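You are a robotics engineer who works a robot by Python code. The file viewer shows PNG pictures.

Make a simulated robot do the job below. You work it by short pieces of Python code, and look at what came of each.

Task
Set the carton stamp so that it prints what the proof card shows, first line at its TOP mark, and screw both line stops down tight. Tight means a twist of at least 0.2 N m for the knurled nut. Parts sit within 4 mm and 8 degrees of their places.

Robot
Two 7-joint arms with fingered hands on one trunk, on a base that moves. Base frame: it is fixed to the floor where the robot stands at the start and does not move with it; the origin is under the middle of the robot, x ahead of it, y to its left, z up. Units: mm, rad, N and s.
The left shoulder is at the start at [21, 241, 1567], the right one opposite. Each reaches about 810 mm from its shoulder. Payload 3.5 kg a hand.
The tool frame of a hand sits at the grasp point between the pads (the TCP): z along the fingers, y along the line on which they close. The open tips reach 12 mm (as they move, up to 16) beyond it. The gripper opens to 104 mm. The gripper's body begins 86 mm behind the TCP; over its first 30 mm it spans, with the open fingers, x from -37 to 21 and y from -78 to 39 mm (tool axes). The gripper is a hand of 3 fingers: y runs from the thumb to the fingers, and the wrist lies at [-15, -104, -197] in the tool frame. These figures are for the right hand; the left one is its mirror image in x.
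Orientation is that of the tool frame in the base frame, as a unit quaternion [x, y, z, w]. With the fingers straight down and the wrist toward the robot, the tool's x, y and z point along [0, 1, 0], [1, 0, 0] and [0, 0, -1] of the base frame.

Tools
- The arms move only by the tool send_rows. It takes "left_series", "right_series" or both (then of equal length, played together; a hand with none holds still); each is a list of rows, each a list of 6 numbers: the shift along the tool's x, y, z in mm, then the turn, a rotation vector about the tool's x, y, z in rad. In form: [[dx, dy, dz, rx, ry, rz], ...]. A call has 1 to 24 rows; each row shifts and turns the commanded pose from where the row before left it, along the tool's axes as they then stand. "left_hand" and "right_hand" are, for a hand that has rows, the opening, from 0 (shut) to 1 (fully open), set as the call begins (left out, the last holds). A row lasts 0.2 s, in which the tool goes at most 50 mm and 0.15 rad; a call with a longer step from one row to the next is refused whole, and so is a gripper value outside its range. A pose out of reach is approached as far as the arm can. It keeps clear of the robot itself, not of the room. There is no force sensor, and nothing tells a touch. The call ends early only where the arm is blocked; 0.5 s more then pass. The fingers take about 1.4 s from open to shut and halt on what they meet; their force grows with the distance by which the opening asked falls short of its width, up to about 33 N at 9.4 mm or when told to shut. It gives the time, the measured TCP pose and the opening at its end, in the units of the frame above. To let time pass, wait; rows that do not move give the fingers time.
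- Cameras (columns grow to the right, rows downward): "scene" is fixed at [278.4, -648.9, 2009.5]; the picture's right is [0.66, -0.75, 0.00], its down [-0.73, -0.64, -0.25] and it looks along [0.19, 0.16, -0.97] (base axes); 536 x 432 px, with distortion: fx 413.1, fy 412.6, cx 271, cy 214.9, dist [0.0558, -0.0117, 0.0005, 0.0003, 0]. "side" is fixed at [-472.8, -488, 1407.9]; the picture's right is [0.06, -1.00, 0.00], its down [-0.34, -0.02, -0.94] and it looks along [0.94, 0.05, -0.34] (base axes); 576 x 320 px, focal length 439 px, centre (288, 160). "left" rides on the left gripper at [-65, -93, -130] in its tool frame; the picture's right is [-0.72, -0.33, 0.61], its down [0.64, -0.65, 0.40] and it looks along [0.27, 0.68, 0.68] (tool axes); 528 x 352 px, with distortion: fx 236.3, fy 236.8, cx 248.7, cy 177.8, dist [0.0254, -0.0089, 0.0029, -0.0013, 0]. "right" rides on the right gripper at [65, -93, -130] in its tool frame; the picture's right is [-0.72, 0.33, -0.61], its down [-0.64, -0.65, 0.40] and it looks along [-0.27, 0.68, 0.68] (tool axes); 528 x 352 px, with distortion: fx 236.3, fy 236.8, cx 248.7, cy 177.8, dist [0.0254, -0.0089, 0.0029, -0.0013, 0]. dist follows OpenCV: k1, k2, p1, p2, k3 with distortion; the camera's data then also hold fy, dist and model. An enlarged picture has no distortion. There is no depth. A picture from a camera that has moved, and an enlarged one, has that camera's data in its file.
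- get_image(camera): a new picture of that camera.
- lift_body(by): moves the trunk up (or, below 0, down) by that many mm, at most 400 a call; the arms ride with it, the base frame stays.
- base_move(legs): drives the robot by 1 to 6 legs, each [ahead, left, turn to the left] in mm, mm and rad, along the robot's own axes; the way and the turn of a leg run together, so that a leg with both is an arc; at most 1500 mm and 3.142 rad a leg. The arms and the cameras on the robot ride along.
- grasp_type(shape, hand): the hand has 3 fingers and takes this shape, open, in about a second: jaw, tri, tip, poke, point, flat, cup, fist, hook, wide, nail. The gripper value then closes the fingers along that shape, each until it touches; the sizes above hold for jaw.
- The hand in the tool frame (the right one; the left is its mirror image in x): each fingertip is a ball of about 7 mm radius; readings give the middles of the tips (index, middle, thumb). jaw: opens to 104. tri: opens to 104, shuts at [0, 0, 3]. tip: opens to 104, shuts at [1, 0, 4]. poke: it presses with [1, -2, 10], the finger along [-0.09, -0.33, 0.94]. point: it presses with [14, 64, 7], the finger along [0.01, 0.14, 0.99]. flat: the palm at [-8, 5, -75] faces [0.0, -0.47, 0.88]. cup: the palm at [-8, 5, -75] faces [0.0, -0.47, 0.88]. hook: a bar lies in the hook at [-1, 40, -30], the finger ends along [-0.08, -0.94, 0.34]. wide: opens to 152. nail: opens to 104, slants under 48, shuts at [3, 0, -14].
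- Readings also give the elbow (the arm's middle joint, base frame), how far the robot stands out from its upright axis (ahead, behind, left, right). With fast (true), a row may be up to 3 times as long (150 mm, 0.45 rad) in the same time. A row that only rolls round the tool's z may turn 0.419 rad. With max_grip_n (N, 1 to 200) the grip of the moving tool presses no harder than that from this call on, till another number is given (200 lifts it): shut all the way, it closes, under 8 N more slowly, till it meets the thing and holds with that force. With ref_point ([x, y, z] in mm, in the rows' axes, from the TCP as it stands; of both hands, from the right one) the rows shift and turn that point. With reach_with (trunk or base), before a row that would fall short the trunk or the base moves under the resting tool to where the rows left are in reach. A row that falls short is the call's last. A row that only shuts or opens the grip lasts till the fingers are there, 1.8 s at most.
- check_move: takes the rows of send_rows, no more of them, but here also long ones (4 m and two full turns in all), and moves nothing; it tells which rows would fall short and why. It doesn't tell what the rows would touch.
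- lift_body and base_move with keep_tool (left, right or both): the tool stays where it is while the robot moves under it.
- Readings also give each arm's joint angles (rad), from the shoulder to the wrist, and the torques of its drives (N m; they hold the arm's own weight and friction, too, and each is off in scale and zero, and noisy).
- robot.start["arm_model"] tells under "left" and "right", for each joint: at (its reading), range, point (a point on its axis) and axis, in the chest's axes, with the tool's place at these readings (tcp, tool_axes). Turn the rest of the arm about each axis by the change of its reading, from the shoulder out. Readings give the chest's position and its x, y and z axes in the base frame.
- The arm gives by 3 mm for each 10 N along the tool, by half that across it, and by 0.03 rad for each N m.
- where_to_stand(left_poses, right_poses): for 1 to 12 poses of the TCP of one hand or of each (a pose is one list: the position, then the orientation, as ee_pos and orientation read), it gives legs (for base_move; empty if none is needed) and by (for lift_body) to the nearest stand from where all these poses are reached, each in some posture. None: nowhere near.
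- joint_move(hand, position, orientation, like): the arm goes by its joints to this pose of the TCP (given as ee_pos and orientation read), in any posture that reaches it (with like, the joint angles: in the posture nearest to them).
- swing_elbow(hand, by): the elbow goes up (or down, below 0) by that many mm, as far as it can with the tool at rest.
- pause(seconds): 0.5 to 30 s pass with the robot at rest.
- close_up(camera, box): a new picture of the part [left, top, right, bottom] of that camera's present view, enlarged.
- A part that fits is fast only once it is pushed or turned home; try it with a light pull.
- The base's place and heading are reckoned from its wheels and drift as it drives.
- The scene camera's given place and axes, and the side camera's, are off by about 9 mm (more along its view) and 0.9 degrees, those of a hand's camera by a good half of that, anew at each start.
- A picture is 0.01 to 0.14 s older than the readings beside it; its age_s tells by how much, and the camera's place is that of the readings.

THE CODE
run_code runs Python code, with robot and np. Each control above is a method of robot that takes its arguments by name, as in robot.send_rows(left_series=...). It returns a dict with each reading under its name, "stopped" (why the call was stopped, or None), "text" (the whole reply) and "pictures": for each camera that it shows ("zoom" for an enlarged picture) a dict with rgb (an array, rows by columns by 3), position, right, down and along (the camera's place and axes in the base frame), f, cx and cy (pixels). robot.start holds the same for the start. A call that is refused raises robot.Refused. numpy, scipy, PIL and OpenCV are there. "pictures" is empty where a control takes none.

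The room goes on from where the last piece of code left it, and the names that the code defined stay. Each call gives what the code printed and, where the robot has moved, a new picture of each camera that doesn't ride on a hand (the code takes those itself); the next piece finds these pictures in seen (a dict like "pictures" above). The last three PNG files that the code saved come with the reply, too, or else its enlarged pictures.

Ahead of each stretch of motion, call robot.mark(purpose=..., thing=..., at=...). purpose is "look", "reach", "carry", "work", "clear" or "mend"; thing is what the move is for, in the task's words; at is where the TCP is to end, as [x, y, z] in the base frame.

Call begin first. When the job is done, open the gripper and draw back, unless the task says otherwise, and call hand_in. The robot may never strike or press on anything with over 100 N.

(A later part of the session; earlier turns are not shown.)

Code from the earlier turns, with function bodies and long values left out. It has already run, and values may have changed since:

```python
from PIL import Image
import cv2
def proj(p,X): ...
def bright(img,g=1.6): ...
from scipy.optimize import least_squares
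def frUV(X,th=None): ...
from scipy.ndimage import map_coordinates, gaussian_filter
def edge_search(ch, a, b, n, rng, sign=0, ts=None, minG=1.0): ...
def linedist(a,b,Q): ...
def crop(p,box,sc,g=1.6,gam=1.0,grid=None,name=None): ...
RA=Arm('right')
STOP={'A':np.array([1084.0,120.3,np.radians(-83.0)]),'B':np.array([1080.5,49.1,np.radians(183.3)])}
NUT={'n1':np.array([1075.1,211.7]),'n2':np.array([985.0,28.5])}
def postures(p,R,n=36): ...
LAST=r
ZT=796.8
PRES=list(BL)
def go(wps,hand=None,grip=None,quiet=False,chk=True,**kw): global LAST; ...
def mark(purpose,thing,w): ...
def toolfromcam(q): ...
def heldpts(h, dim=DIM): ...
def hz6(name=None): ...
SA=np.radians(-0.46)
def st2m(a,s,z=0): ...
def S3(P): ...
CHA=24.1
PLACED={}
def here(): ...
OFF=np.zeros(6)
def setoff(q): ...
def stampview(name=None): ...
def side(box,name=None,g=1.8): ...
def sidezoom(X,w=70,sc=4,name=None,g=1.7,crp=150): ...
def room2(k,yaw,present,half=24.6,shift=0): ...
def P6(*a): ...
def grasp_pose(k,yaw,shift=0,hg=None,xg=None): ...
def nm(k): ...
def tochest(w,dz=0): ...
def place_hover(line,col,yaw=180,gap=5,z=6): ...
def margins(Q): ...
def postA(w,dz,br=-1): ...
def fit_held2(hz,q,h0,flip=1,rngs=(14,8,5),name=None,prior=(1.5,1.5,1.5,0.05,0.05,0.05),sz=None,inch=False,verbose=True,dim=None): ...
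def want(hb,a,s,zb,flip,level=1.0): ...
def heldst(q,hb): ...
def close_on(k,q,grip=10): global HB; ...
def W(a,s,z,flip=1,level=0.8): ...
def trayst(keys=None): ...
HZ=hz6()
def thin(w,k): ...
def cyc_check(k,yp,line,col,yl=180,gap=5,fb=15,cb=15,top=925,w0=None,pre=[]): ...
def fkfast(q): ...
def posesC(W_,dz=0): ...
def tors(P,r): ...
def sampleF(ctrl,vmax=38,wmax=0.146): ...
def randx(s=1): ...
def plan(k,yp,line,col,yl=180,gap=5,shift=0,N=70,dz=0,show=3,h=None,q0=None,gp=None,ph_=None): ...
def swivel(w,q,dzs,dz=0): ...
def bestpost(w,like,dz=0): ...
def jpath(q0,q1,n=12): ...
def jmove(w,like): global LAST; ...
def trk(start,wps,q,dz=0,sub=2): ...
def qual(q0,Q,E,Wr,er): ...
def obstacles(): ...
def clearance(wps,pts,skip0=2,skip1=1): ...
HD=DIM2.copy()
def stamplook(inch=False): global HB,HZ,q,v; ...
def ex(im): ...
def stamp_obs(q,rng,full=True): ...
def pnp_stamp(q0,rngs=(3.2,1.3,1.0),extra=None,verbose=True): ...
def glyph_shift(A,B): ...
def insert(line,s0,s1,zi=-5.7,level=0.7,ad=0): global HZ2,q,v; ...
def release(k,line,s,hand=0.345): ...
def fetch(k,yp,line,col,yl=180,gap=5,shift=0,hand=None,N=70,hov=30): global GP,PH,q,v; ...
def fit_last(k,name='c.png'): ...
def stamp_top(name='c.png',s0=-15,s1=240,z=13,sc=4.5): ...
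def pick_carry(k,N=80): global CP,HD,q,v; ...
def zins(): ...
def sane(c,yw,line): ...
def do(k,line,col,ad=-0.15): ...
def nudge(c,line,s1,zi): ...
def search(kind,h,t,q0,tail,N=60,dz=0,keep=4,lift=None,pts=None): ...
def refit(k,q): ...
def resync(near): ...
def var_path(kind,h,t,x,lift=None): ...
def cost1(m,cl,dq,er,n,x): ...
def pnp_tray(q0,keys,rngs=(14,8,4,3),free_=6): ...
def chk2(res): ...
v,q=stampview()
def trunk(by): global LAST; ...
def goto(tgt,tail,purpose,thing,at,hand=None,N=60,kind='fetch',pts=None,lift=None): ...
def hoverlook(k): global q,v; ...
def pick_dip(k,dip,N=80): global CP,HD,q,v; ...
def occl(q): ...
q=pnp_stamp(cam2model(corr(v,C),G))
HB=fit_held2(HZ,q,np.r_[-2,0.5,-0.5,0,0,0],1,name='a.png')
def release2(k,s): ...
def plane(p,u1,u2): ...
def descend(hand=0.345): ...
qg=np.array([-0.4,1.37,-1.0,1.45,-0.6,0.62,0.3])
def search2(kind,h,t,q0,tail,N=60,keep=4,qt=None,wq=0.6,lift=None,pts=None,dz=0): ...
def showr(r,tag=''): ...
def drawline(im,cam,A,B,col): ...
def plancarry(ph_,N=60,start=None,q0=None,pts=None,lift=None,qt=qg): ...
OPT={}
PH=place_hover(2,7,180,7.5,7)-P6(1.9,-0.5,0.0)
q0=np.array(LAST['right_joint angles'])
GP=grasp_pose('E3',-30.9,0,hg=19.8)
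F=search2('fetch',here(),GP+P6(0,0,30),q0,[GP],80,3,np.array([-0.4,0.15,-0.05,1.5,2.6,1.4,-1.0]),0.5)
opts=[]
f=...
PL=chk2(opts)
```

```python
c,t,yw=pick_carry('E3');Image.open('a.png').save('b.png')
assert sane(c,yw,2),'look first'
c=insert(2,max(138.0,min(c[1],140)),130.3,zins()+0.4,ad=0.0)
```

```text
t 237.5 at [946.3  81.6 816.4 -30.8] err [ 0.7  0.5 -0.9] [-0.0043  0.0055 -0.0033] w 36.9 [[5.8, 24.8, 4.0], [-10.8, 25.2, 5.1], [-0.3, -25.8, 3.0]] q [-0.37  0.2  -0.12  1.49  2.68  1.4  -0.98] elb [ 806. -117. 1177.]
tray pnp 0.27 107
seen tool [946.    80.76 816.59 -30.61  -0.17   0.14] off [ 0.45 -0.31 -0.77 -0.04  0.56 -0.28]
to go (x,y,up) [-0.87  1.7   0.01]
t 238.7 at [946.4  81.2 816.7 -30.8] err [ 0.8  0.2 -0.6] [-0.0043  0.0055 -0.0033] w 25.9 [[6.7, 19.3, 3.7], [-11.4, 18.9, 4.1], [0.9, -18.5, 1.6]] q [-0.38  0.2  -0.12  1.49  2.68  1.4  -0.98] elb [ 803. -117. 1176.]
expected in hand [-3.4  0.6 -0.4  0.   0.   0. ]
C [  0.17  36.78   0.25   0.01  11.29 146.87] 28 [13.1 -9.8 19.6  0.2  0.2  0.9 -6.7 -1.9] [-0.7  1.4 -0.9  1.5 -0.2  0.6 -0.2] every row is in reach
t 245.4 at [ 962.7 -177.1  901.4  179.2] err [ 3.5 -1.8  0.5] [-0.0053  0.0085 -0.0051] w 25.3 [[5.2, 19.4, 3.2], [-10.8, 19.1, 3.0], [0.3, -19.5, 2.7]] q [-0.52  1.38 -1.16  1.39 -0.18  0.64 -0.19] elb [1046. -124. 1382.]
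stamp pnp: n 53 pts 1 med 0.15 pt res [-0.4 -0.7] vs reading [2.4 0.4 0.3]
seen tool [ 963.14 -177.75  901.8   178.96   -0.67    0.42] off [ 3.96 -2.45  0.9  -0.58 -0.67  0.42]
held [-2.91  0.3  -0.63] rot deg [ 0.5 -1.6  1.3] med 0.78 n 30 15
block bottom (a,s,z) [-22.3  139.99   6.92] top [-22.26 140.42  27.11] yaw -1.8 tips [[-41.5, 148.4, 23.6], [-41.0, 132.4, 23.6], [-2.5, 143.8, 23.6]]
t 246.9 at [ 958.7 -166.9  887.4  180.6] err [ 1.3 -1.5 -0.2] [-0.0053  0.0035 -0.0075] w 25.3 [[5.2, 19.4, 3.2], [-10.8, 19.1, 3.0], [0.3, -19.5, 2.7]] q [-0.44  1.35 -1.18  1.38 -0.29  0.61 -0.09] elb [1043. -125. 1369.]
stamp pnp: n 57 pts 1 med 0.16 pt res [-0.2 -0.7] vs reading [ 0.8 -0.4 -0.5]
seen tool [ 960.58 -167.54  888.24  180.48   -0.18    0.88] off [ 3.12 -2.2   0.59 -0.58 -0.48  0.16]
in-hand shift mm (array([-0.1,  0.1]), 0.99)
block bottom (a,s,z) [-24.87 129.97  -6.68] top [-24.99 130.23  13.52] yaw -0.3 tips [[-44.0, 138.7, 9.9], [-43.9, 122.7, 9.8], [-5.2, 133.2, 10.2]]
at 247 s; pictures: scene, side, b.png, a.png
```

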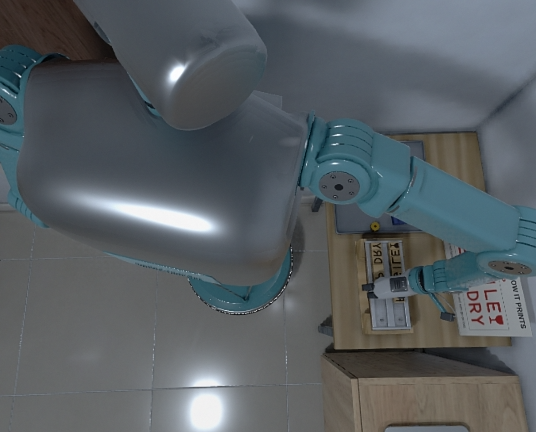

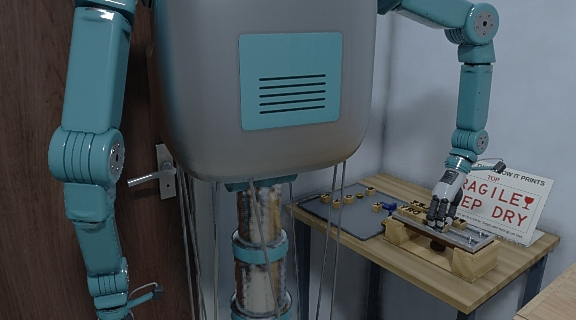

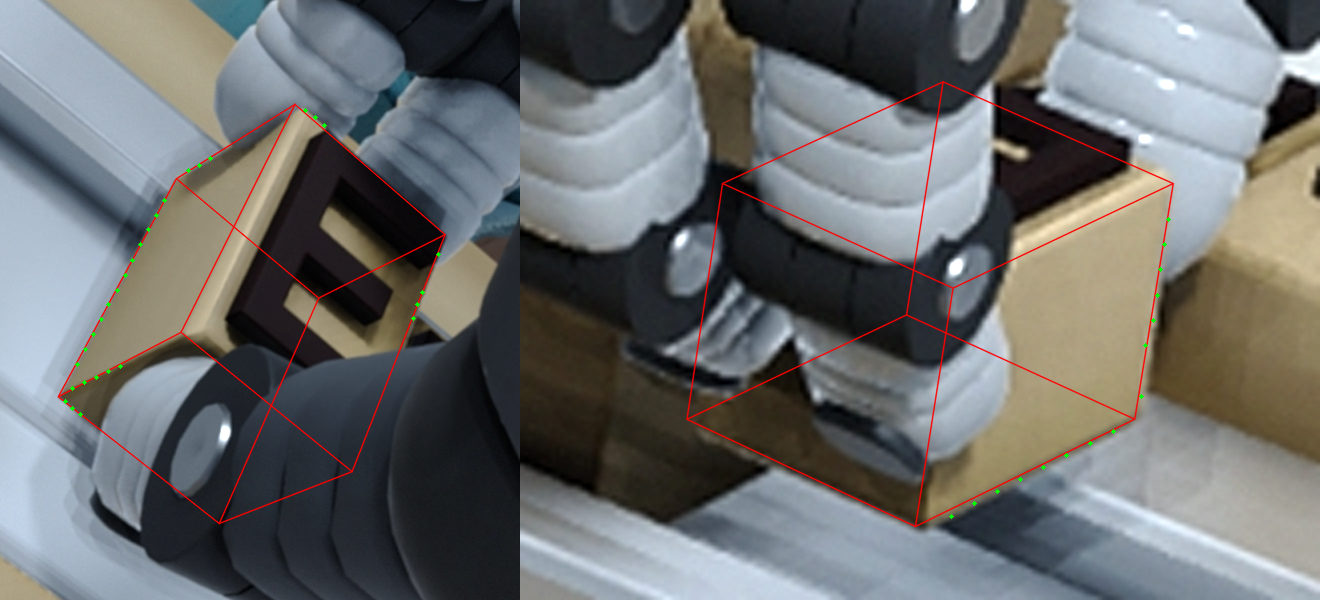

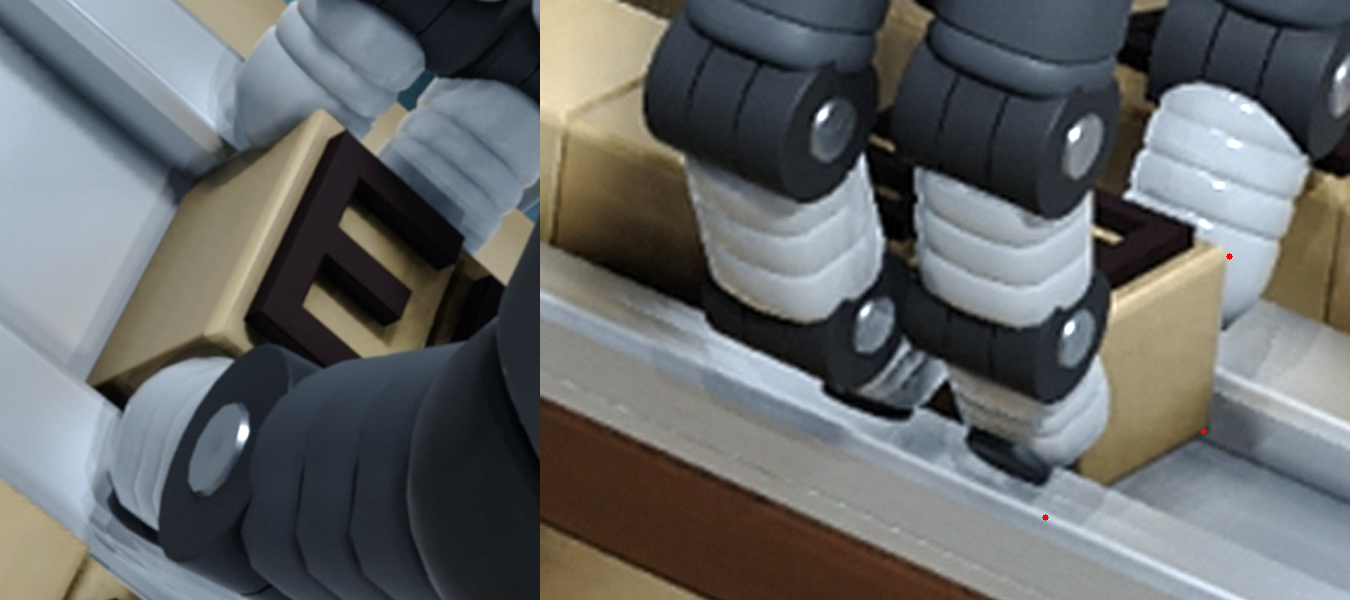

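```python
release2('E3',130.5);PLACED['E2'][1]=110.5;PLACED['P'][1]=90.5
GP=grasp_pose('K',188.2,1.0,hg=20.9);PH=place_hover(2,8,180,5,7)-P6(2.5,-1.5,0.3)
for dz in (0,-30,-50,-60,-75,-100):
    p,R=tochest(GP,dz);Q,E,W_=postures(p,R,180)
    if len(Q):
        m=np.minimum(Q-RA.lim[:,0],RA.lim[:,1]-Q).min(1);i=m.argmax();print(dz,len(Q),m.max().round(2),Q[i].round(2))
    else: print(dz,'none')
print(room2('K',188.2,PRES,shift=1))
```

```text
t 248.3 at [ 958.5 -166.8  887.6  180.6] err [ 1.  -1.4 -0. ] [-0.0053  0.0035 -0.0075] w 32.2 [[5.8, 23.2, 4.4], [-11.6, 23.0, 3.7], [-0.4, -22.5, 3.2]] q [-0.44  1.35 -1.18  1.38 -0.29  0.61 -0.09] elb [1043. -125. 1369.]
0 none
-30 720 0.6 [ 0.68  0.88 -1.94  0.63 -0.43  1.11  0.31]
-50 720 0.78 [ 0.66  0.99 -1.76  0.82 -0.64  1.08  0.43]
-60 720 0.86 [ 0.65  1.04 -1.71  0.89 -0.7   1.07  0.47]
-75 720 0.92 [ 0.61  1.1  -1.58  0.99 -0.81  1.09  0.54]
-100 720 0.93 [ 0.68  1.19 -1.64  1.13 -0.82  1.07  0.6 ]
(0.9, 'stopA', 'th')
at 248 s; pictures: scene, side
```

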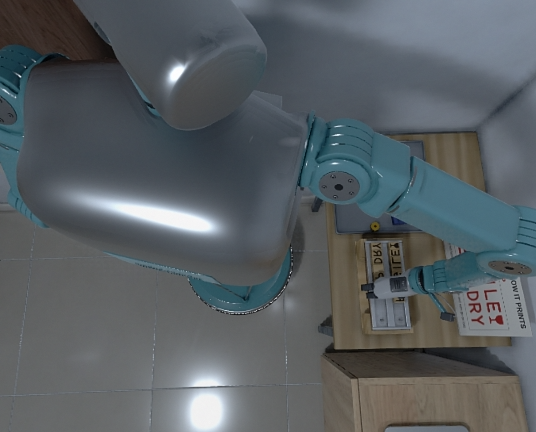

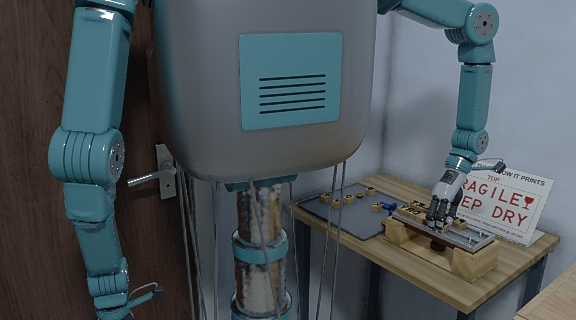

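```python
UPC=36.9
def stop_grasp(k,yaw,hg=19.6,xg=-2.5):
    s_=STOP[k];c=s_[:2]+UPC*np.array([np.cos(s_[2]),np.sin(s_[2])]);a=np.radians(yaw);x=np.array([-np.sin(a),np.cos(a)])
    return P6(c-xg*x,ZT+hg,yaw)
def stop_place(line,yaw,z=0,xg=-2.5):
    X=st2m(CHA*(1 if line==1 else -1),205.6-UPC,z+11.6);a=np.radians(yaw);x=np.array([-np.sin(a),np.cos(a)])
    return P6(X[:2]-xg*x,X[2],yaw+np.degrees(SA))
keys={'K':GP,'Kpl':PH,'B93':stop_grasp('B',93.3),'pl1':stop_place(1,0),'pl1hi':stop_place(1,0,40),'A7':stop_grasp('A',7),'pl2':stop_place(2,180),'pl2hi':stop_place(2,180,40)}
for n_,p_ in NUT.items():
    for yw in (90,180,240): keys[n_+'_%d'%yw]=P6(p_,ZT+12,yw)
for ln in (1,2):
    for yw in (-45,0,45,135,180,240,280,315): keys['st%d_%d'%(ln,yw)]=P6(st2m(CHA*(1 if ln==1 else -1),205.6,12),yw)
for n_,w in keys.items():
    row=[]
    for dz in (0,-30,-50,-75,-100):
        p,R=tochest(w,dz);Q,E,W_=postures(p,R,90)
        if len(Q):
            m=np.minimum(Q-RA.lim[:,0],RA.lim[:,1]-Q).min(1);cl=np.minimum(tors(E,55),tors(W_,50)+20);m=np.where(cl>20,m,-1);row.append('%5.2f'%m.max())
        else: row.append(' none')
    print('%-10s'%n_,w[:4].round(0),' '.join(row))
side([400,215,576,320],'a.png',1.5)
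```

```text
Traceback (most recent call last):
  File "code113", line 18, in <module>
    m=np.minimum(Q-RA.lim[:,0],RA.lim[:,1]-Q).min(1);cl=np.minimum(tors(E,55),tors(W_,50)+20);m=np.where(cl>20,m,-1);row.append('%5.2f'%m.max())
                                                                              ~~~~^^^^^^^
  File "code54", line 27, in tors
    dd=(((P[:,0]/125)**4+(P[:,1]/180)**4)**.25-1)*140;return np.where(P[:,2]<-400,np.hypot(P[:,0],P[:,1])-150,dd)-r
          ~^^^^^
IndexError: too many indices for array: array is 1-dimensional, but 2 were indexed
at 248 s; pictures: none, as the robot has not moved
```

```python
for n_,w in keys.items():
    row=[]
    for dz in (0,-30,-50,-75,-100):
        p,R=tochest(w,dz);Q,E,W_=postures(p,R,90)
        if len(Q):
            m=np.minimum(Q-RA.lim[:,0],RA.lim[:,1]-Q).min(1);cl=tors(E,55);m=np.where(cl>20,m,-1);row.append('%5.2f'%m.max())
        else: row.append(' none')
    print('%-10s'%n_,w[:4].round(0),' '.join(row))
side([400,215,576,320],'a.png',1.5);
```

```text
K          [1043.  108.  818.  188.]  none  0.60  0.78  0.92  0.93
Kpl        [ 958. -192.  901.  180.]  0.87  0.70  0.80  0.78  0.77
B93        [1041.   47.  816.   93.]  1.06  1.14  1.06  1.02  0.91
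pl1        [1009. -201.  887.   -0.]  0.34  0.34  0.33  0.33  0.33
pl1hi      [1009. -201.  927.   -0.]  0.33  0.32  0.33  0.33  0.36
A7         [1088.   86.  816.    7.]  0.86  0.82  0.79  0.76  0.70
pl2        [ 961. -206.  887.  180.]  0.86  0.84  0.86  0.21  0.69
pl2hi      [ 961. -206.  927.  180.]  0.76  0.21  0.83  0.80  0.73
n1_90      [1075.  212.  809.   90.]  0.74  0.98  1.10  1.24  1.12
n1_180     [1075.  212.  809.  180.]  none  none  none  none  none
n1_240     [1075.  212.  809.  240.]  none  none  none  none  0.33
n2_90      [985.  28. 809.  90.]  1.08  1.02  0.99  0.88  0.77
n2_180     [985.  28. 809. 180.]  0.86  1.07  1.19  1.16  1.05
n2_240     [985.  28. 809. 240.]  0.97  0.95  0.93  0.90  0.87
st1_-45    [1009. -240.  887.  -45.]  0.53  0.54  0.57  0.53  0.29
st1_0      [1009. -240.  887.    0.]  0.44  0.41  0.41  0.42  0.41
st1_45     [1009. -240.  887.   45.]  0.68  0.63  0.64  0.65  0.60
st1_135    [1009. -240.  887.  135.]  0.64  0.76  0.70  0.70  0.74
st1_180    [1009. -240.  887.  180.]  0.86  0.81  0.86  0.78  0.43
st1_240    [1009. -240.  887.  240.]  0.95  0.80  0.84  0.78  0.70
st1_280    [1009. -240.  887.  280.]  0.54  0.54  0.53  0.32  0.49
st1_315    [1009. -240.  887.  315.]  0.53  0.54  0.57  0.53  0.29
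st2_-45    [ 961. -240.  887.  -45.]  0.60  0.60  0.55  0.46  0.37
st2_0      [ 961. -240.  887.    0.]  0.45  0.45  0.44  0.45  0.44
st2_45     [ 961. -240.  887.   45.]  0.62  0.56  0.59  0.63  0.58
st2_135    [ 961. -240.  887.  135.]  0.74  0.74  0.69  0.67  0.70
st2_180    [ 961. -240.  887.  180.]  0.88  0.86  0.72  0.68  0.79
st2_240    [ 961. -240.  887.  240.]  0.93  0.79  0.73  0.43  0.56
st2_280    [ 961. -240.  887.  280.]  0.65  0.64  0.57  0.47  0.19
st2_315    [ 961. -240.  887.  315.]  0.60  0.60  0.55  0.46  0.37
at 248 s; pictures: a.png
```

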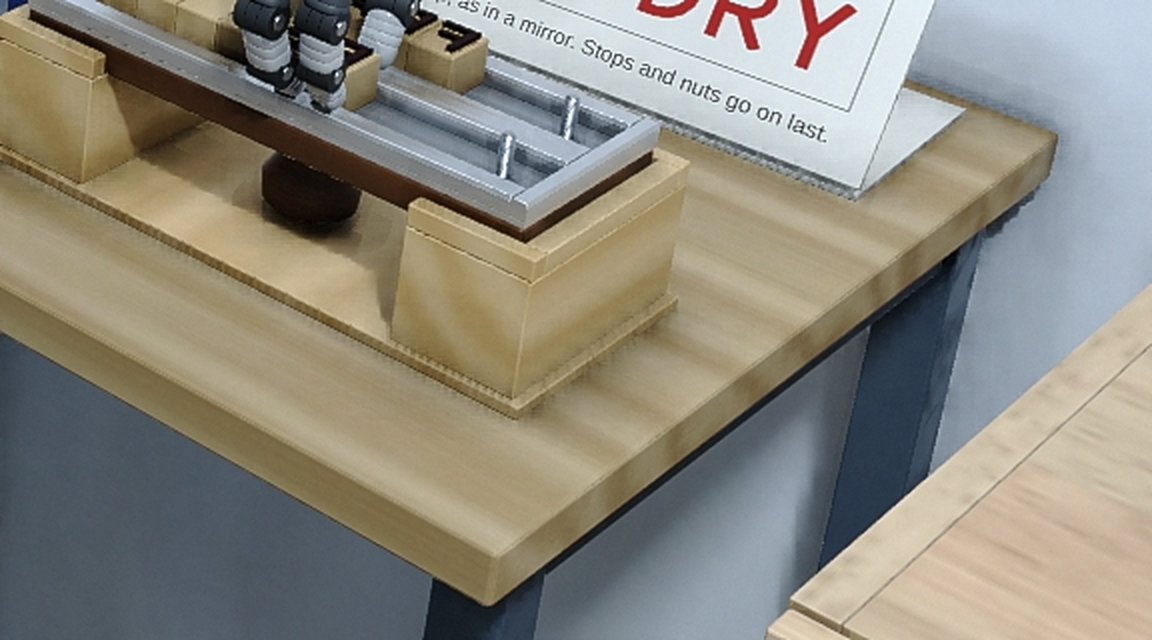

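```python
DIP=50
r=goto(GP+P6(0,0,31+DIP)-P6(1,-1,-0.5),[],'reach',nm('K'),GP)
r=trunk(-DIP)
b=hoverlook('K')
```

```text
fetch [  0.77 190.04   0.19   0.    28.05 172.97] 11 [15.   0.   0.   0.2  0.5  0.8  0.  -0. ] [ 0.3  1.1 -1.   1.  -1.2  1.2  0.7] every row is in reach
t 251.0 at [1045.   108.5  896.6  187.8] err [ 3.  -0.6 -2.6] [-0.0072  0.0106 -0.0075] w 34.2 [[5.7, 23.4, 4.0], [-11.6, 23.0, 3.7], [0.1, -24.2, 3.1]] q [ 0.27  1.05 -0.95  0.98 -1.17  1.26  0.65] elb [1031.  -23. 1298.]
t 252.3 at [1043.8  107.8  849.   187.9] err [ 1.8 -1.4 -0.2] chest [384.8, -374.4, 1409.3] q [ 0.29  1.09 -1.    1.03 -1.13  1.22  0.66]
tray pnp 0.22 58
seen tool [1043.57  108.13  849.37  187.62   -0.49    0.4 ] off [ 1.6  -1.1   0.17 -0.58 -0.49  0.4 ]
grasp at [1043.   108.1  817.7  188.2    0.     0. ]
K [1043.7  110.6] 7.7 med 0.23 37
  moved [ 0.07 -0.12] -0.6
at 252 s; pictures: scene, side, b.png
```

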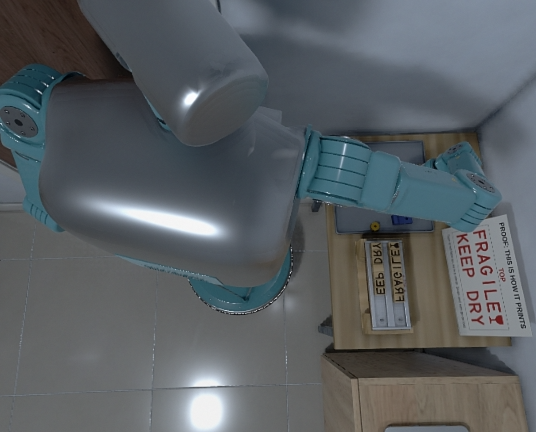

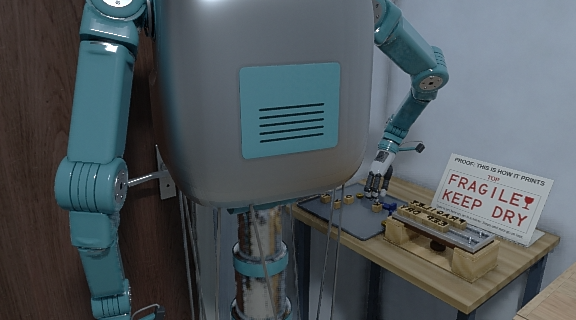

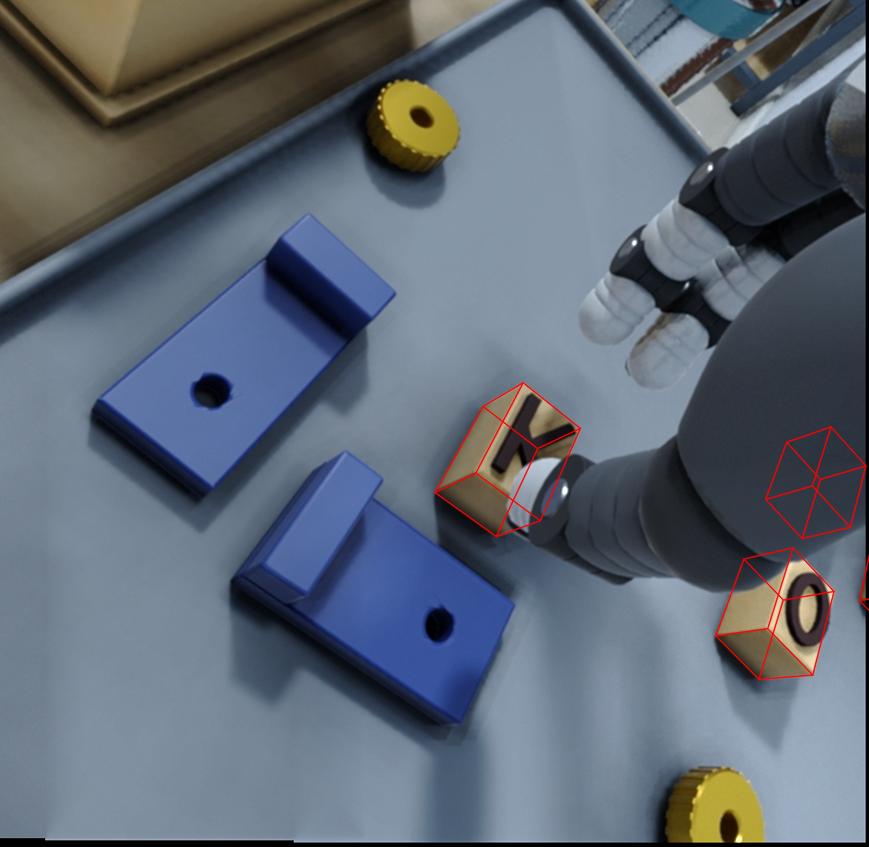

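```python
VK=(v,q)
descend.__defaults__=(None,)
GP=grasp_pose('K',187.9,1.0,hg=20.8)
c,t,yw=pick_carry('K');print(sane(c,yw,2),zins())
```

```text
t 253.6 at [1043.4  108.2  815.4  188.2] err [ 2. -1. -2.] [-0.0057  0.0087 -0.0043] w 34.2 [[5.7, 23.4, 4.0], [-11.6, 23.0, 3.7], [0.1, -24.2, 3.1]] q [ 0.31  0.96 -1.01  0.83 -1.15  1.23  0.56] elb [1017.  -11. 1228.]
tray pnp 0.22 40
seen tool [1043.71  107.55  816.    188.27    0.     -0.14] off [ 2.29 -1.64 -1.43 -0.21 -0.48  0.26]
to go (x,y,up) [-0.63  0.61  1.6 ]
t 254.0 at [1041.5  107.6  817.5  187.9] err [ 0.8 -2.1 -1.5] [-0.0019  0.0065 -0.0041] w 34.2 [[5.7, 23.4, 4.0], [-11.6, 23.0, 3.7], [0.1, -24.2, 3.1]] q [ 0.31  0.98 -1.01  0.85 -1.15  1.22  0.57] elb [1018.  -12. 1232.]
tray pnp 0.21 43
seen tool [1042.92  108.48  818.01  187.74    0.07   -0.05] off [ 2.19 -1.25 -1.02 -0.37 -0.41  0.21]
t 255.0 at [1041.4  107.9  817.6  187.9] err [ 0.7 -1.9 -1.4] [-0.0038  0.0071 -0.0041] w 24.4 [[6.1, 18.9, 4.1], [-11.1, 18.2, 4.0], [0.0, -20.8, 3.1]] q [ 0.31  0.98 -1.    0.85 -1.15  1.22  0.57] elb [1018.  -12. 1232.]
expected in hand [-2.1 -0.8  1.   0.   0.   0. ]
C [  0.8  180.82   0.2    0.    20.12 172.11] 12 [ 15.  -29.9   0.    0.4   0.5   0.8  -0.    0. ] [-0.2  1.6 -1.6  1.6  0.2  0.6 -0.5] every row is in reach
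t 257.8 at [ 958.1 -194.1  898.8  179.5] err [-0.3 -2.1 -1.8] [-0.0049  0.004  -0.0006] w 24.2 [[6.1, 17.8, 3.2], [-10.1, 18.5, 4.0], [0.4, -19.9, 3.2]] q [-0.24  1.54 -1.59  1.56  0.12  0.6  -0.48] elb [1061. -105. 1370.]
stamp pnp: n 47 pts 1 med 0.22 pt res [-0.1 -0.7] vs reading [ 2.3 -0.2 -0.4]
seen tool [ 960.24 -193.87  898.25  179.34   -0.63    0.15] off [ 1.79 -1.87 -2.35 -0.2  -0.63  0.15]
held [-1.72 -0.39  1.26] rot deg [ 0.5 -0.4  1.9] med 0.81 n 31 16
block bottom (a,s,z) [-24.45 157.66   1.48] top [-24.4  157.75  21.68] yaw -2.1 tips [[-42.6, 165.5, 20.0], [-43.3, 149.3, 19.1], [-4.9, 159.9, 19.5]]
False -7.0
at 258 s; pictures: scene, side, a.png
```

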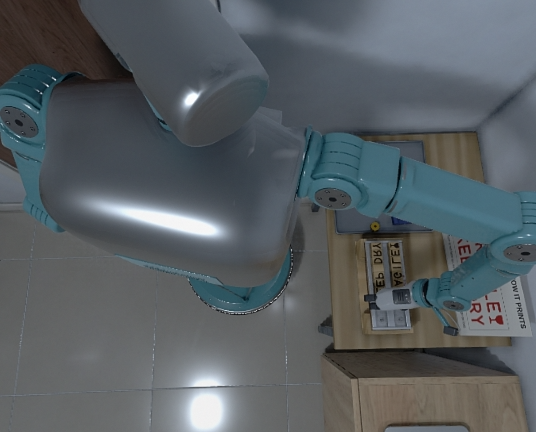

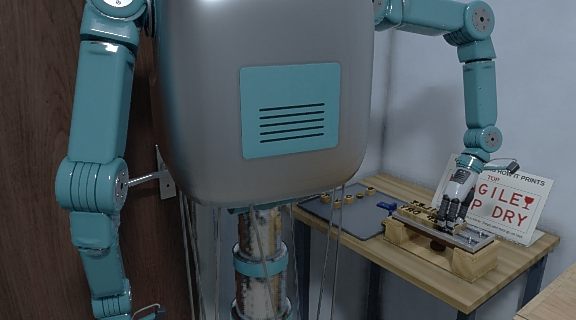

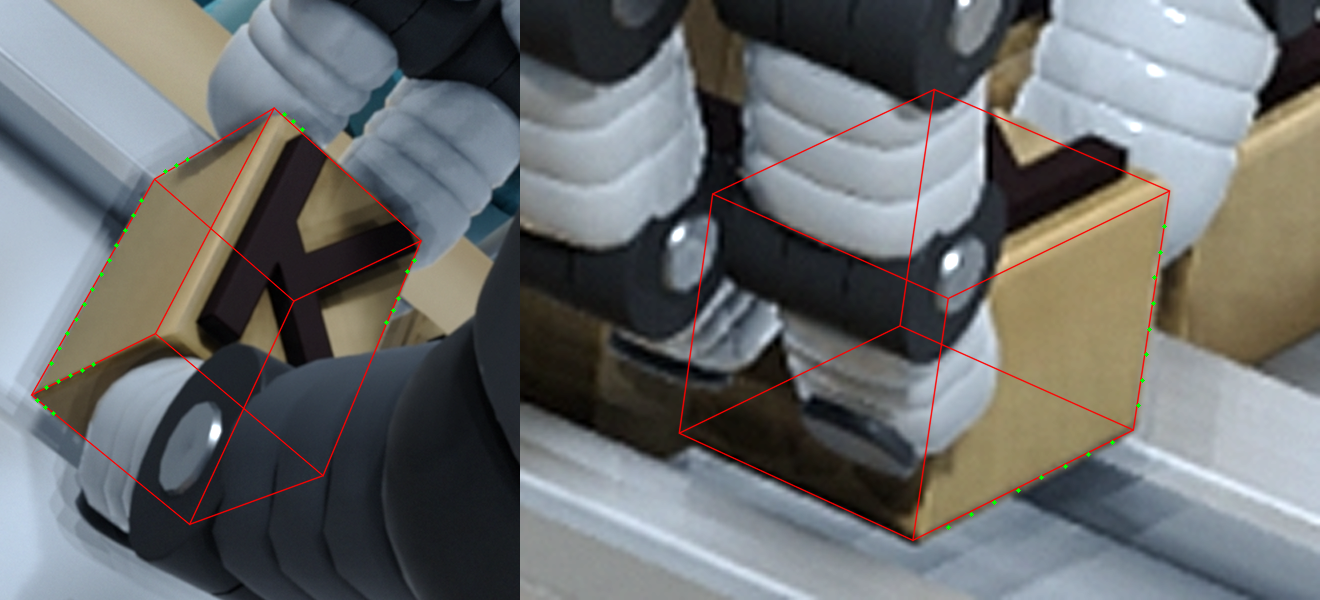

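```python
hb=HB.copy();hb[5]*=0.75
Wn=lambda s,z: want(hb,-CHA,s,z,1,0.7)-OFF
r=go([Wn(157.5,1.3),Wn(157.2,-2.0),Wn(156,-6.2),Wn(152,-6.2),Wn(149.8,-6.2)],chk=False)
v,q=stampview();setoff(q);HZ2=hz6();print('in-hand shift mm',glyph_shift(HZ,HZ2));c,t,yw=heldst(q,HB)
pt,Rt=toolfromcam(q);Pw=pt+heldpts(HB,HD)@Rt.T
sz=sidezoom(Pw.mean(0)+frUV([0,12,0]),crp=135,sc=3);im=sz['rgb'].copy()
Hh=min(600,im.shape[0]);Image.fromarray(np.hstack([bright(HZ2['rgb'],1.5)[:Hh,20:560],im[:Hh]])).save('a.png')
Image.fromarray(bright(q['rgb'],1.4)).save('b.png')
```

```text
t 259.1 at [ 958.5 -185.4  893.3  181.1] err [-0.3 -1.3  0.4] [-0.0031  0.0072 -0.0006] w 23.1 [[6.1, 17.8, 3.2], [-11.4, 18.4, 3.8], [0.4, -19.9, 3.2]] q [-0.22  1.53 -1.57  1.56  0.04  0.58 -0.41] elb [1060. -102. 1366.]
stamp pnp: n 49 pts 1 med 0.15 pt res [-0.1 -0.7] vs reading [ 2.3 -0.2 -1.3]
seen tool [ 960.56 -185.69  893.38  180.85   -0.53    0.27] off [ 1.76 -1.59  0.46 -0.28 -0.81  0.12]
in-hand shift mm (array([-0.4, -0.2]), 0.97)
block bottom (a,s,z) [-24.2  149.51  -3.39] top [-24.19 149.57  16.81] yaw -0.6 tips [[-42.2, 157.8, 15.1], [-43.2, 140.3, 14.4], [-4.7, 151.3, 14.7]]
at 259 s; pictures: scene, side, a.png, b.png
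```

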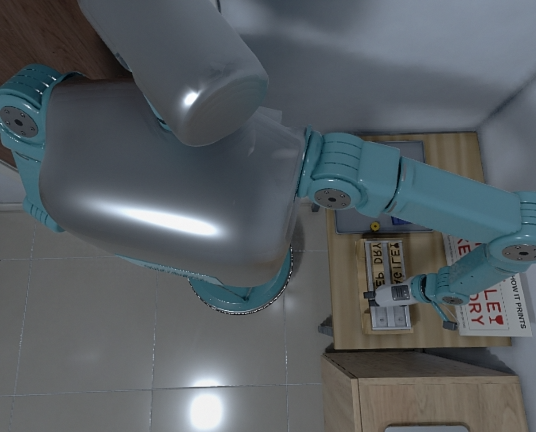

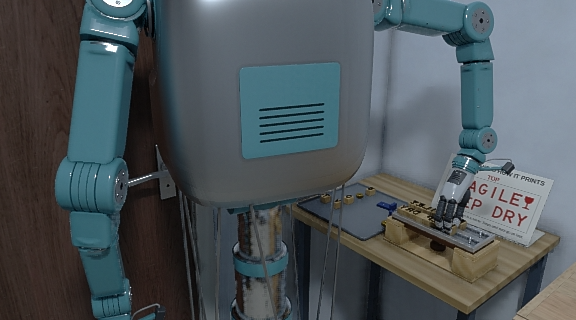

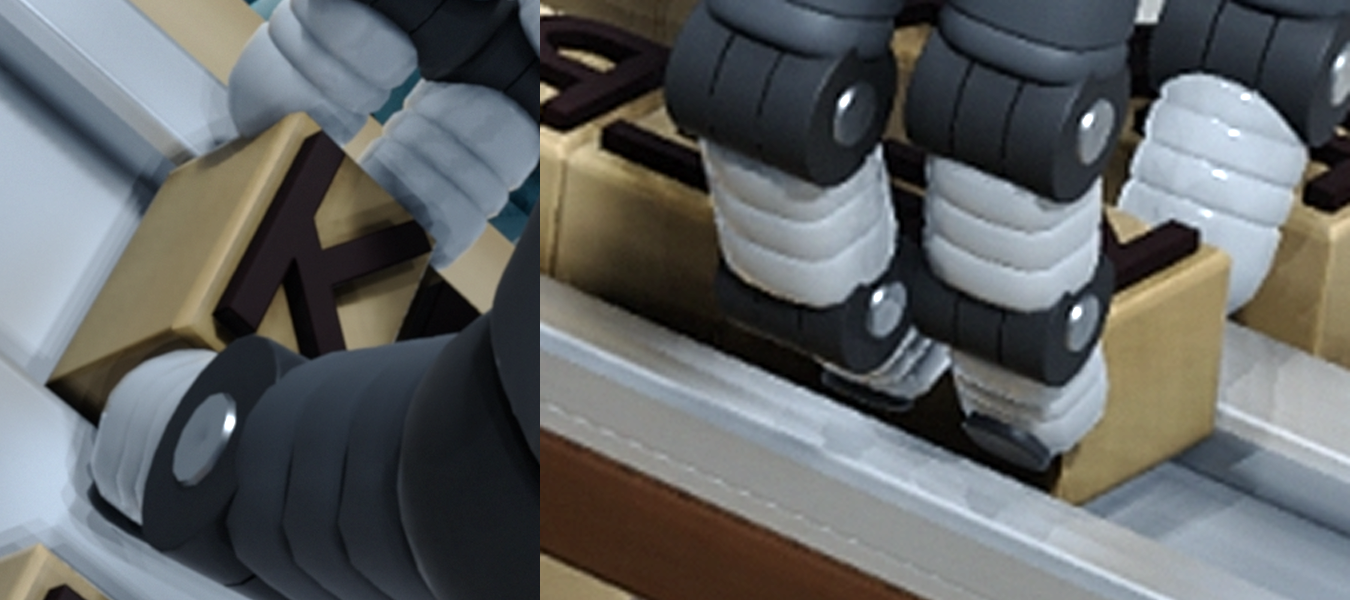

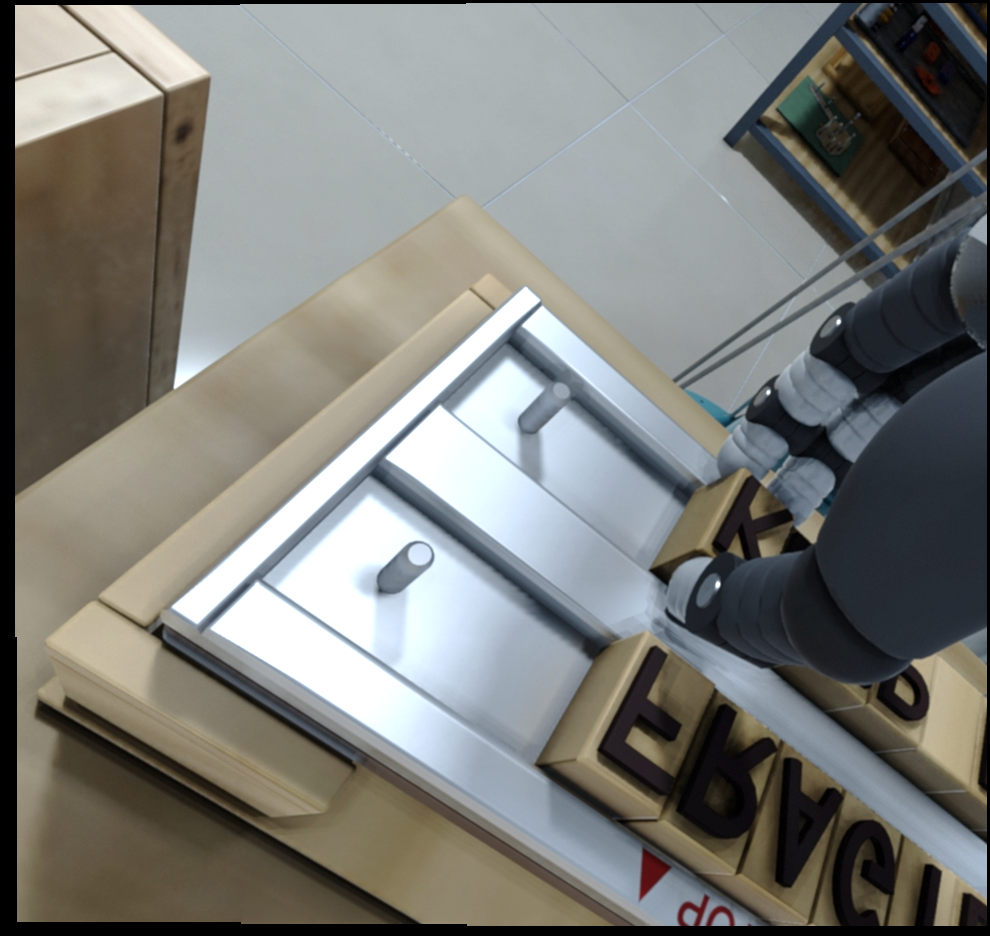

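```python
VS=(v,q)
r=go([here()+P6(0,0,-3.3)],chk=False)
v,q=stampview();setoff(q);HZ2=hz6();print('in-hand shift mm',glyph_shift(HZ,HZ2));c,t,yw=heldst(q,HB)
assert c[2]<-5
release2('K',150.4)
v,q=stampview();setoff(q);VS2=(v,q)
```

```text
t 259.8 at [ 960.  -185.4  889.3  181.1] err [ 1.2 -1.2 -0.3] [-0.0006  0.0083 -0.0006] w 23.0 [[6.6, 18.9, 4.5], [-11.4, 18.4, 3.8], [0.4, -19.9, 3.2]] q [-0.22  1.52 -1.57  1.55  0.04  0.59 -0.4 ] elb [1059. -105. 1365.]
stamp pnp: n 47 pts 1 med 0.18 pt res [-0.2 -0.7] vs reading [ 0.2  0.1 -0.6]
seen tool [ 960.96 -185.86  890.3   180.88   -0.56    0.22] off [ 2.17 -1.76  0.68 -0.25 -0.85  0.07]
in-hand shift mm (array([-0.3, -0.5]), 0.97)
block bottom (a,s,z) [-23.81 149.66  -6.46] top [-23.78 149.73  13.74] yaw -0.5 tips [[-42.9, 158.5, 10.7], [-42.8, 140.5, 11.3], [-4.2, 151.4, 11.6]]
t 261.0 at [ 960.6 -184.7  889.4  181.1] err [ 1.8 -0.6 -0.2] [-0.0031  0.0072 -0.0006] w 32.7 [[6.8, 23.8, 3.9], [-11.0, 25.1, 5.1], [1.6, -24.6, 3.2]] q [-0.22  1.52 -1.57  1.55  0.04  0.59 -0.4 ] elb [1059. -105. 1365.]
stamp pnp: n 47 pts 1 med 0.16 pt res [-0.1 -0.6] vs reading [ 0.3  0.2 -0.7]
seen tool [ 962.02 -185.73  889.86  180.84   -0.44    0.25] off [ 3.22 -1.62  0.24 -0.3  -0.73  0.1 ]
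at 261 s; pictures: scene, side, 1263_zoom.png, 1264_zoom.png, 1265_zoom.png
```

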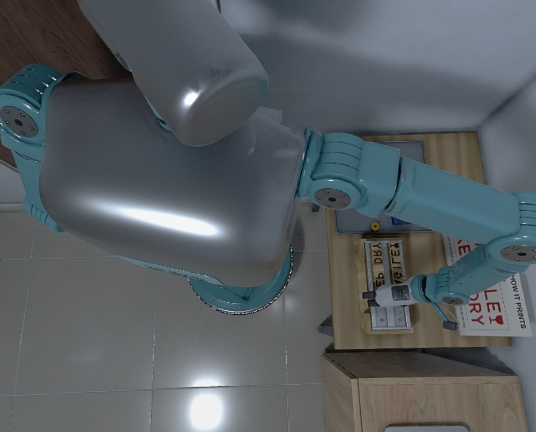

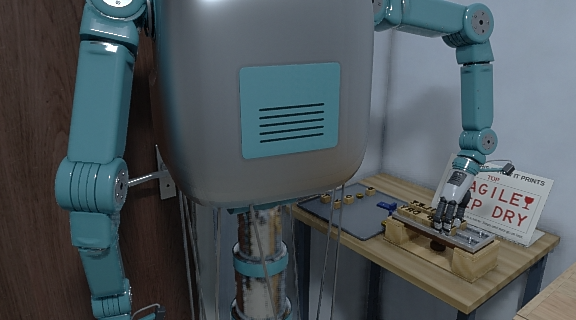

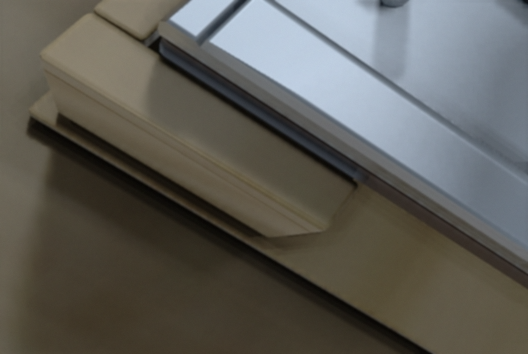

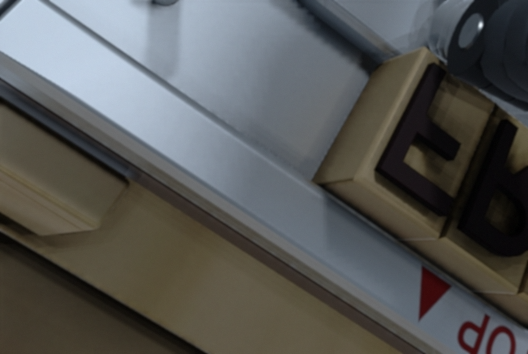

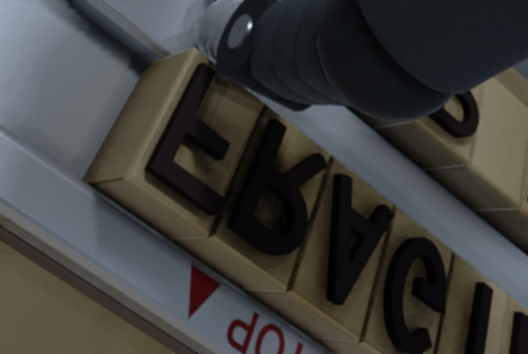

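```python
SD=np.array([15.,41.9,28.,8.,10.,20.])  # tail, nose, width, base h, upstand thickness, total h
def stop_local(d=None):
    t,n,w,b,k,h=SD if d is None else d
    prof=[(-t,0),(n,0),(n,h),(n-k,h),(n-k,b),(-t,b)]
    return np.array([[e,s*w/2,z] for s in (1,-1) for e,z in prof])
SE=[(i,(i+1)%6) for i in range(6)]+[(6+i,6+(i+1)%6) for i in range(6)]+[(i,i+6) for i in range(6)]
def hole_local(d=None,r=3.7,n=24):
    b=(SD if d is None else d)[3];a=np.linspace(0,2*np.pi,n,endpoint=False);return np.c_[r*np.cos(a),r*np.sin(a),b+0*a]
def stop_tray(s_,L): 
    c,s=np.cos(s_[2]),np.sin(s_[2]);return frUV(np.c_[s_[0]+c*L[:,0]-s*L[:,1],s_[1]+s*L[:,0]+c*L[:,1],ZT+L[:,2]])
def drawstop(im,cam,T,d=None,col=(255,0,0)):
    uv=proj(cam,T(stop_local(d)))
    for i,j in SE: cv2.line(im,tuple((uv[i]*16).round().astype(int)),tuple((uv[j]*16).round().astype(int)),col,1,cv2.LINE_AA,4)
    cv2.polylines(im,[(proj(cam,T(hole_local(d)))*16).round().astype(np.int32)],True,col,1,cv2.LINE_AA,4)
cq=crop(VK[1],[270,270,700,780],2.2,1.8);im=cq['rgb'].copy()
for k in STOP: drawstop(im,cq,lambda L:stop_tray(STOP[k],L))
Image.fromarray(im).save('a.png')
```

```text
at 261 s; pictures: a.png
```

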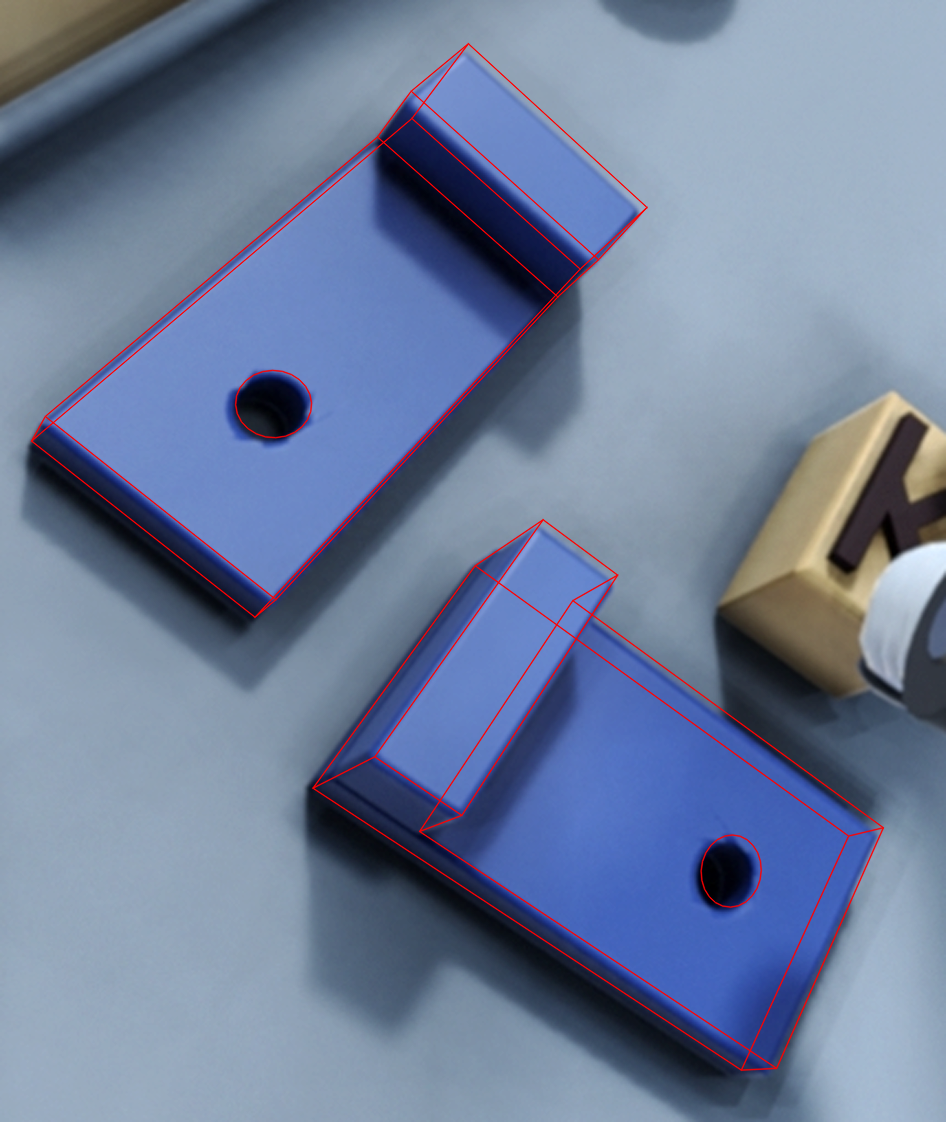

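```python
def blue(p,sig=1.0):
    im=np.asarray(p['rgb']).astype(float);im=np.stack([gaussian_filter(im[...,i],sig) for i in range(3)],-1)
    return 100*(im[...,2]-im[...,1])/(im[...,2]+im[...,1]+10)
def inside_stop(L,d):
    t,n,w,b,k,h=d
    return (np.abs(L[...,1])<w/2)&(L[...,2]>0)&(L[...,0]<n)&(((L[...,0]>-t)&(L[...,2]<b))|((L[...,0]>n-k)&(L[...,2]<h)))
def stop_mask(cam,T,d,shape):
    uv=proj(cam,T(stop_local(d)));t,n,w,b,k,h=d
    m=np.zeros(shape,np.uint8)
    for lo,hi in (((-t,-w/2,0),(n,w/2,b)),((n-k,-w/2,0),(n,w/2,h))):
        P=np.array([[x,y,z] for x in (lo[0],hi[0]) for y in (lo[1],hi[1]) for z in (lo[2],hi[2])]);u=proj(cam,T(P))
        cv2.fillConvexPoly(m,cv2.convexHull((u*16).round().astype(np.int32)),1,8,4)
    return m
def stop_obs(cam,ch,T,d,rng,bad=None,minG=0.5):
    L=stop_local(d);uv=proj(cam,T(L));m=stop_mask(cam,T,d,ch.shape);ob=[]
    for i,j in SE:
        dd=uv[j]-uv[i];ln=np.linalg.norm(dd)
        if ln<10: continue
        nn=np.array([dd[1],-dd[0]])/ln;Q=[]
        for t in np.linspace(0.12,0.88,int(np.clip(np.linalg.norm(L[i]-L[j])/2.5,3,14))):
            c=uv[i]+dd*t;pa,pb=(c+nn*2.2).round().astype(int),(c-nn*2.2).round().astype(int)
            if min(pa.min(),pb.min())<rng+3 or max(pa[0],pb[0])>ch.shape[1]-rng-3 or max(pa[1],pb[1])>ch.shape[0]-rng-3: continue
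            ia,ib=m[pa[1],pa[0]],m[pb[1],pb[0]]
            if ia==ib or (bad is not None and bad(T(L[i][None]*(1-t)+L[j][None]*t)[0],c)): continue
            Q+=list(edge_search(ch,uv[i],uv[j],0,rng,1 if ia else -1,[t],minG))
        if Q: ob.append((i,j,np.array(Q)))
    return ob
def hole_centre(cam,T,d,name=None):
    g=np.arange(-7,7.01,0.1);X,Y=np.meshgrid(g,g);L=np.c_[X.ravel(),Y.ravel(),np.full(X.size,d[3])];uv=proj(cam,T(L))
    im=np.stack([map_coordinates(np.asarray(cam['rgb'])[...,c].astype(float),[uv[:,1],uv[:,0]],order=1).reshape(X.shape) for c in range(3)],-1)
    G_=im[...,2];bg=np.median(G_[np.hypot(X,Y)>5.5]);m=(G_<0.55*bg)
    n,lab,st,ce=cv2.connectedComponentsWithStats(m.astype(np.uint8));i=1+np.argmax(st[1:,4])
    cnt=max(cv2.findContours((lab==i).astype(np.uint8),cv2.RETR_EXTERNAL,cv2.CHAIN_APPROX_NONE)[0],key=len)[:,0]*0.1-7
    s=least_squares(lambda x:np.hypot(cnt[:,0]-x[0],cnt[:,1]-x[1])-x[2],[0,0,3.5],loss='cauchy',f_scale=0.15)
    return s.x,im
def fit_stops(cam,keys,free_d=False,rngs=(6,4,3)):
    global SD
    ch=blue(cam);x=np.concatenate([STOP[k] for k in keys]+[SD]);n=3*len(keys)
    for rng in rngs:
        ob=[stop_obs(cam,ch,lambda L:stop_tray(x[3*a:3*a+3],L),x[n:],rng) for a in range(len(keys))]
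        hc=[];
        for a in range(len(keys)):
            c,_=hole_centre(cam,lambda L:stop_tray(x[3*a:3*a+3],L),x[n:]);hc.append((proj(cam,stop_tray(x[3*a:3*a+3],np.array([[c[0],c[1],x[n+3]]])))[0],c[2]))
        def f(y):
            r=[]
            for a in range(len(keys)):
                uv=proj(cam,stop_tray(y[3*a:3*a+3],stop_local(y[n:])));r+=[linedist(uv[i],uv[j],Q) for i,j,Q in ob[a]]
                r.append(3*(proj(cam,stop_tray(y[3*a:3*a+3],np.array([[0,0,y[n+3]]])))[0]-hc[a][0]))
            return np.concatenate(r+[(y[n:]-SD)*(np.array([.5,.5,.5,3,1,3]) if free_d else 100)])
        s=least_squares(f,x,loss='soft_l1',f_scale=0.5,x_scale=[1,1,0.03]*len(keys)+[1]*6);x=s.x
    print('med',np.median(np.abs(s.fun)).round(2),len(s.fun),'dims',x[n:].round(2),'hole r',[round(h[1],2) for h in hc])
    out={k:x[3*a:3*a+3] for a,k in enumerate(keys)}
    for k in keys: print(k,out[k][:2].round(2),np.degrees(out[k][2]).round(2),'moved',(out[k]-STOP[k])[:2].round(2))
    return out,x[n:]
st_,d_=fit_stops(VK[1],['A','B'],True)
cq=crop(VK[1],[270,270,700,780],2.2,1.8);im=cq['rgb'].copy()
for k in STOP: drawstop(im,cq,lambda L:stop_tray(st_[k],L),d_)
Image.fromarray(im).save('a.png')
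STUD={1:np.array([CHA,205.6]),2:np.array([-CHA,205.6])};STH=11.6
def drawstud(im,cam,ln,col=(255,0,0),zs=(-8,None),r=3.0):
    a=np.linspace(0,2*np.pi,24,endpoint=False)
    for z in zs:
        z=STH if z is None else z
        cv2.polylines(im,[(proj(cam,S3(np.c_[STUD[ln][0]+r*np.cos(a),STUD[ln][1]+r*np.sin(a),z+0*a]))*16).round().astype(np.int32)],True,col,1,cv2.LINE_AA,4)
ims=[]
for ln in (1,2):
    c=proj(VS2[1],S3([*STUD[ln],2]))[0].astype(int);cq=crop(VS2[1],[c[0]-50,c[1]-50,c[0]+50,c[1]+50],5,1.3);im=cq['rgb'].copy();drawstud(im,cq,ln);ims.append(im)
sz=sidezoom(S3([0,205.6,3]),w=96,sc=4,crp=125,g=1.3);im=sz['rgb'].copy()
for ln in (1,2): drawstud(im,sz,ln)
Image.fromarray(np.vstack([np.hstack(ims),im[100:600]])).save('b.png')
```

```text
med 0.56 161 dims [14.89 41.98 28.2   7.91  9.93 19.18] hole r [np.float64(3.41), np.float64(3.53)]
A [1084.61  120.17] -83.39 moved [ 0.61 -0.13]
B [1080.97   49.38] 183.48 moved [0.47 0.28]
at 261 s; pictures: a.png, b.png
```

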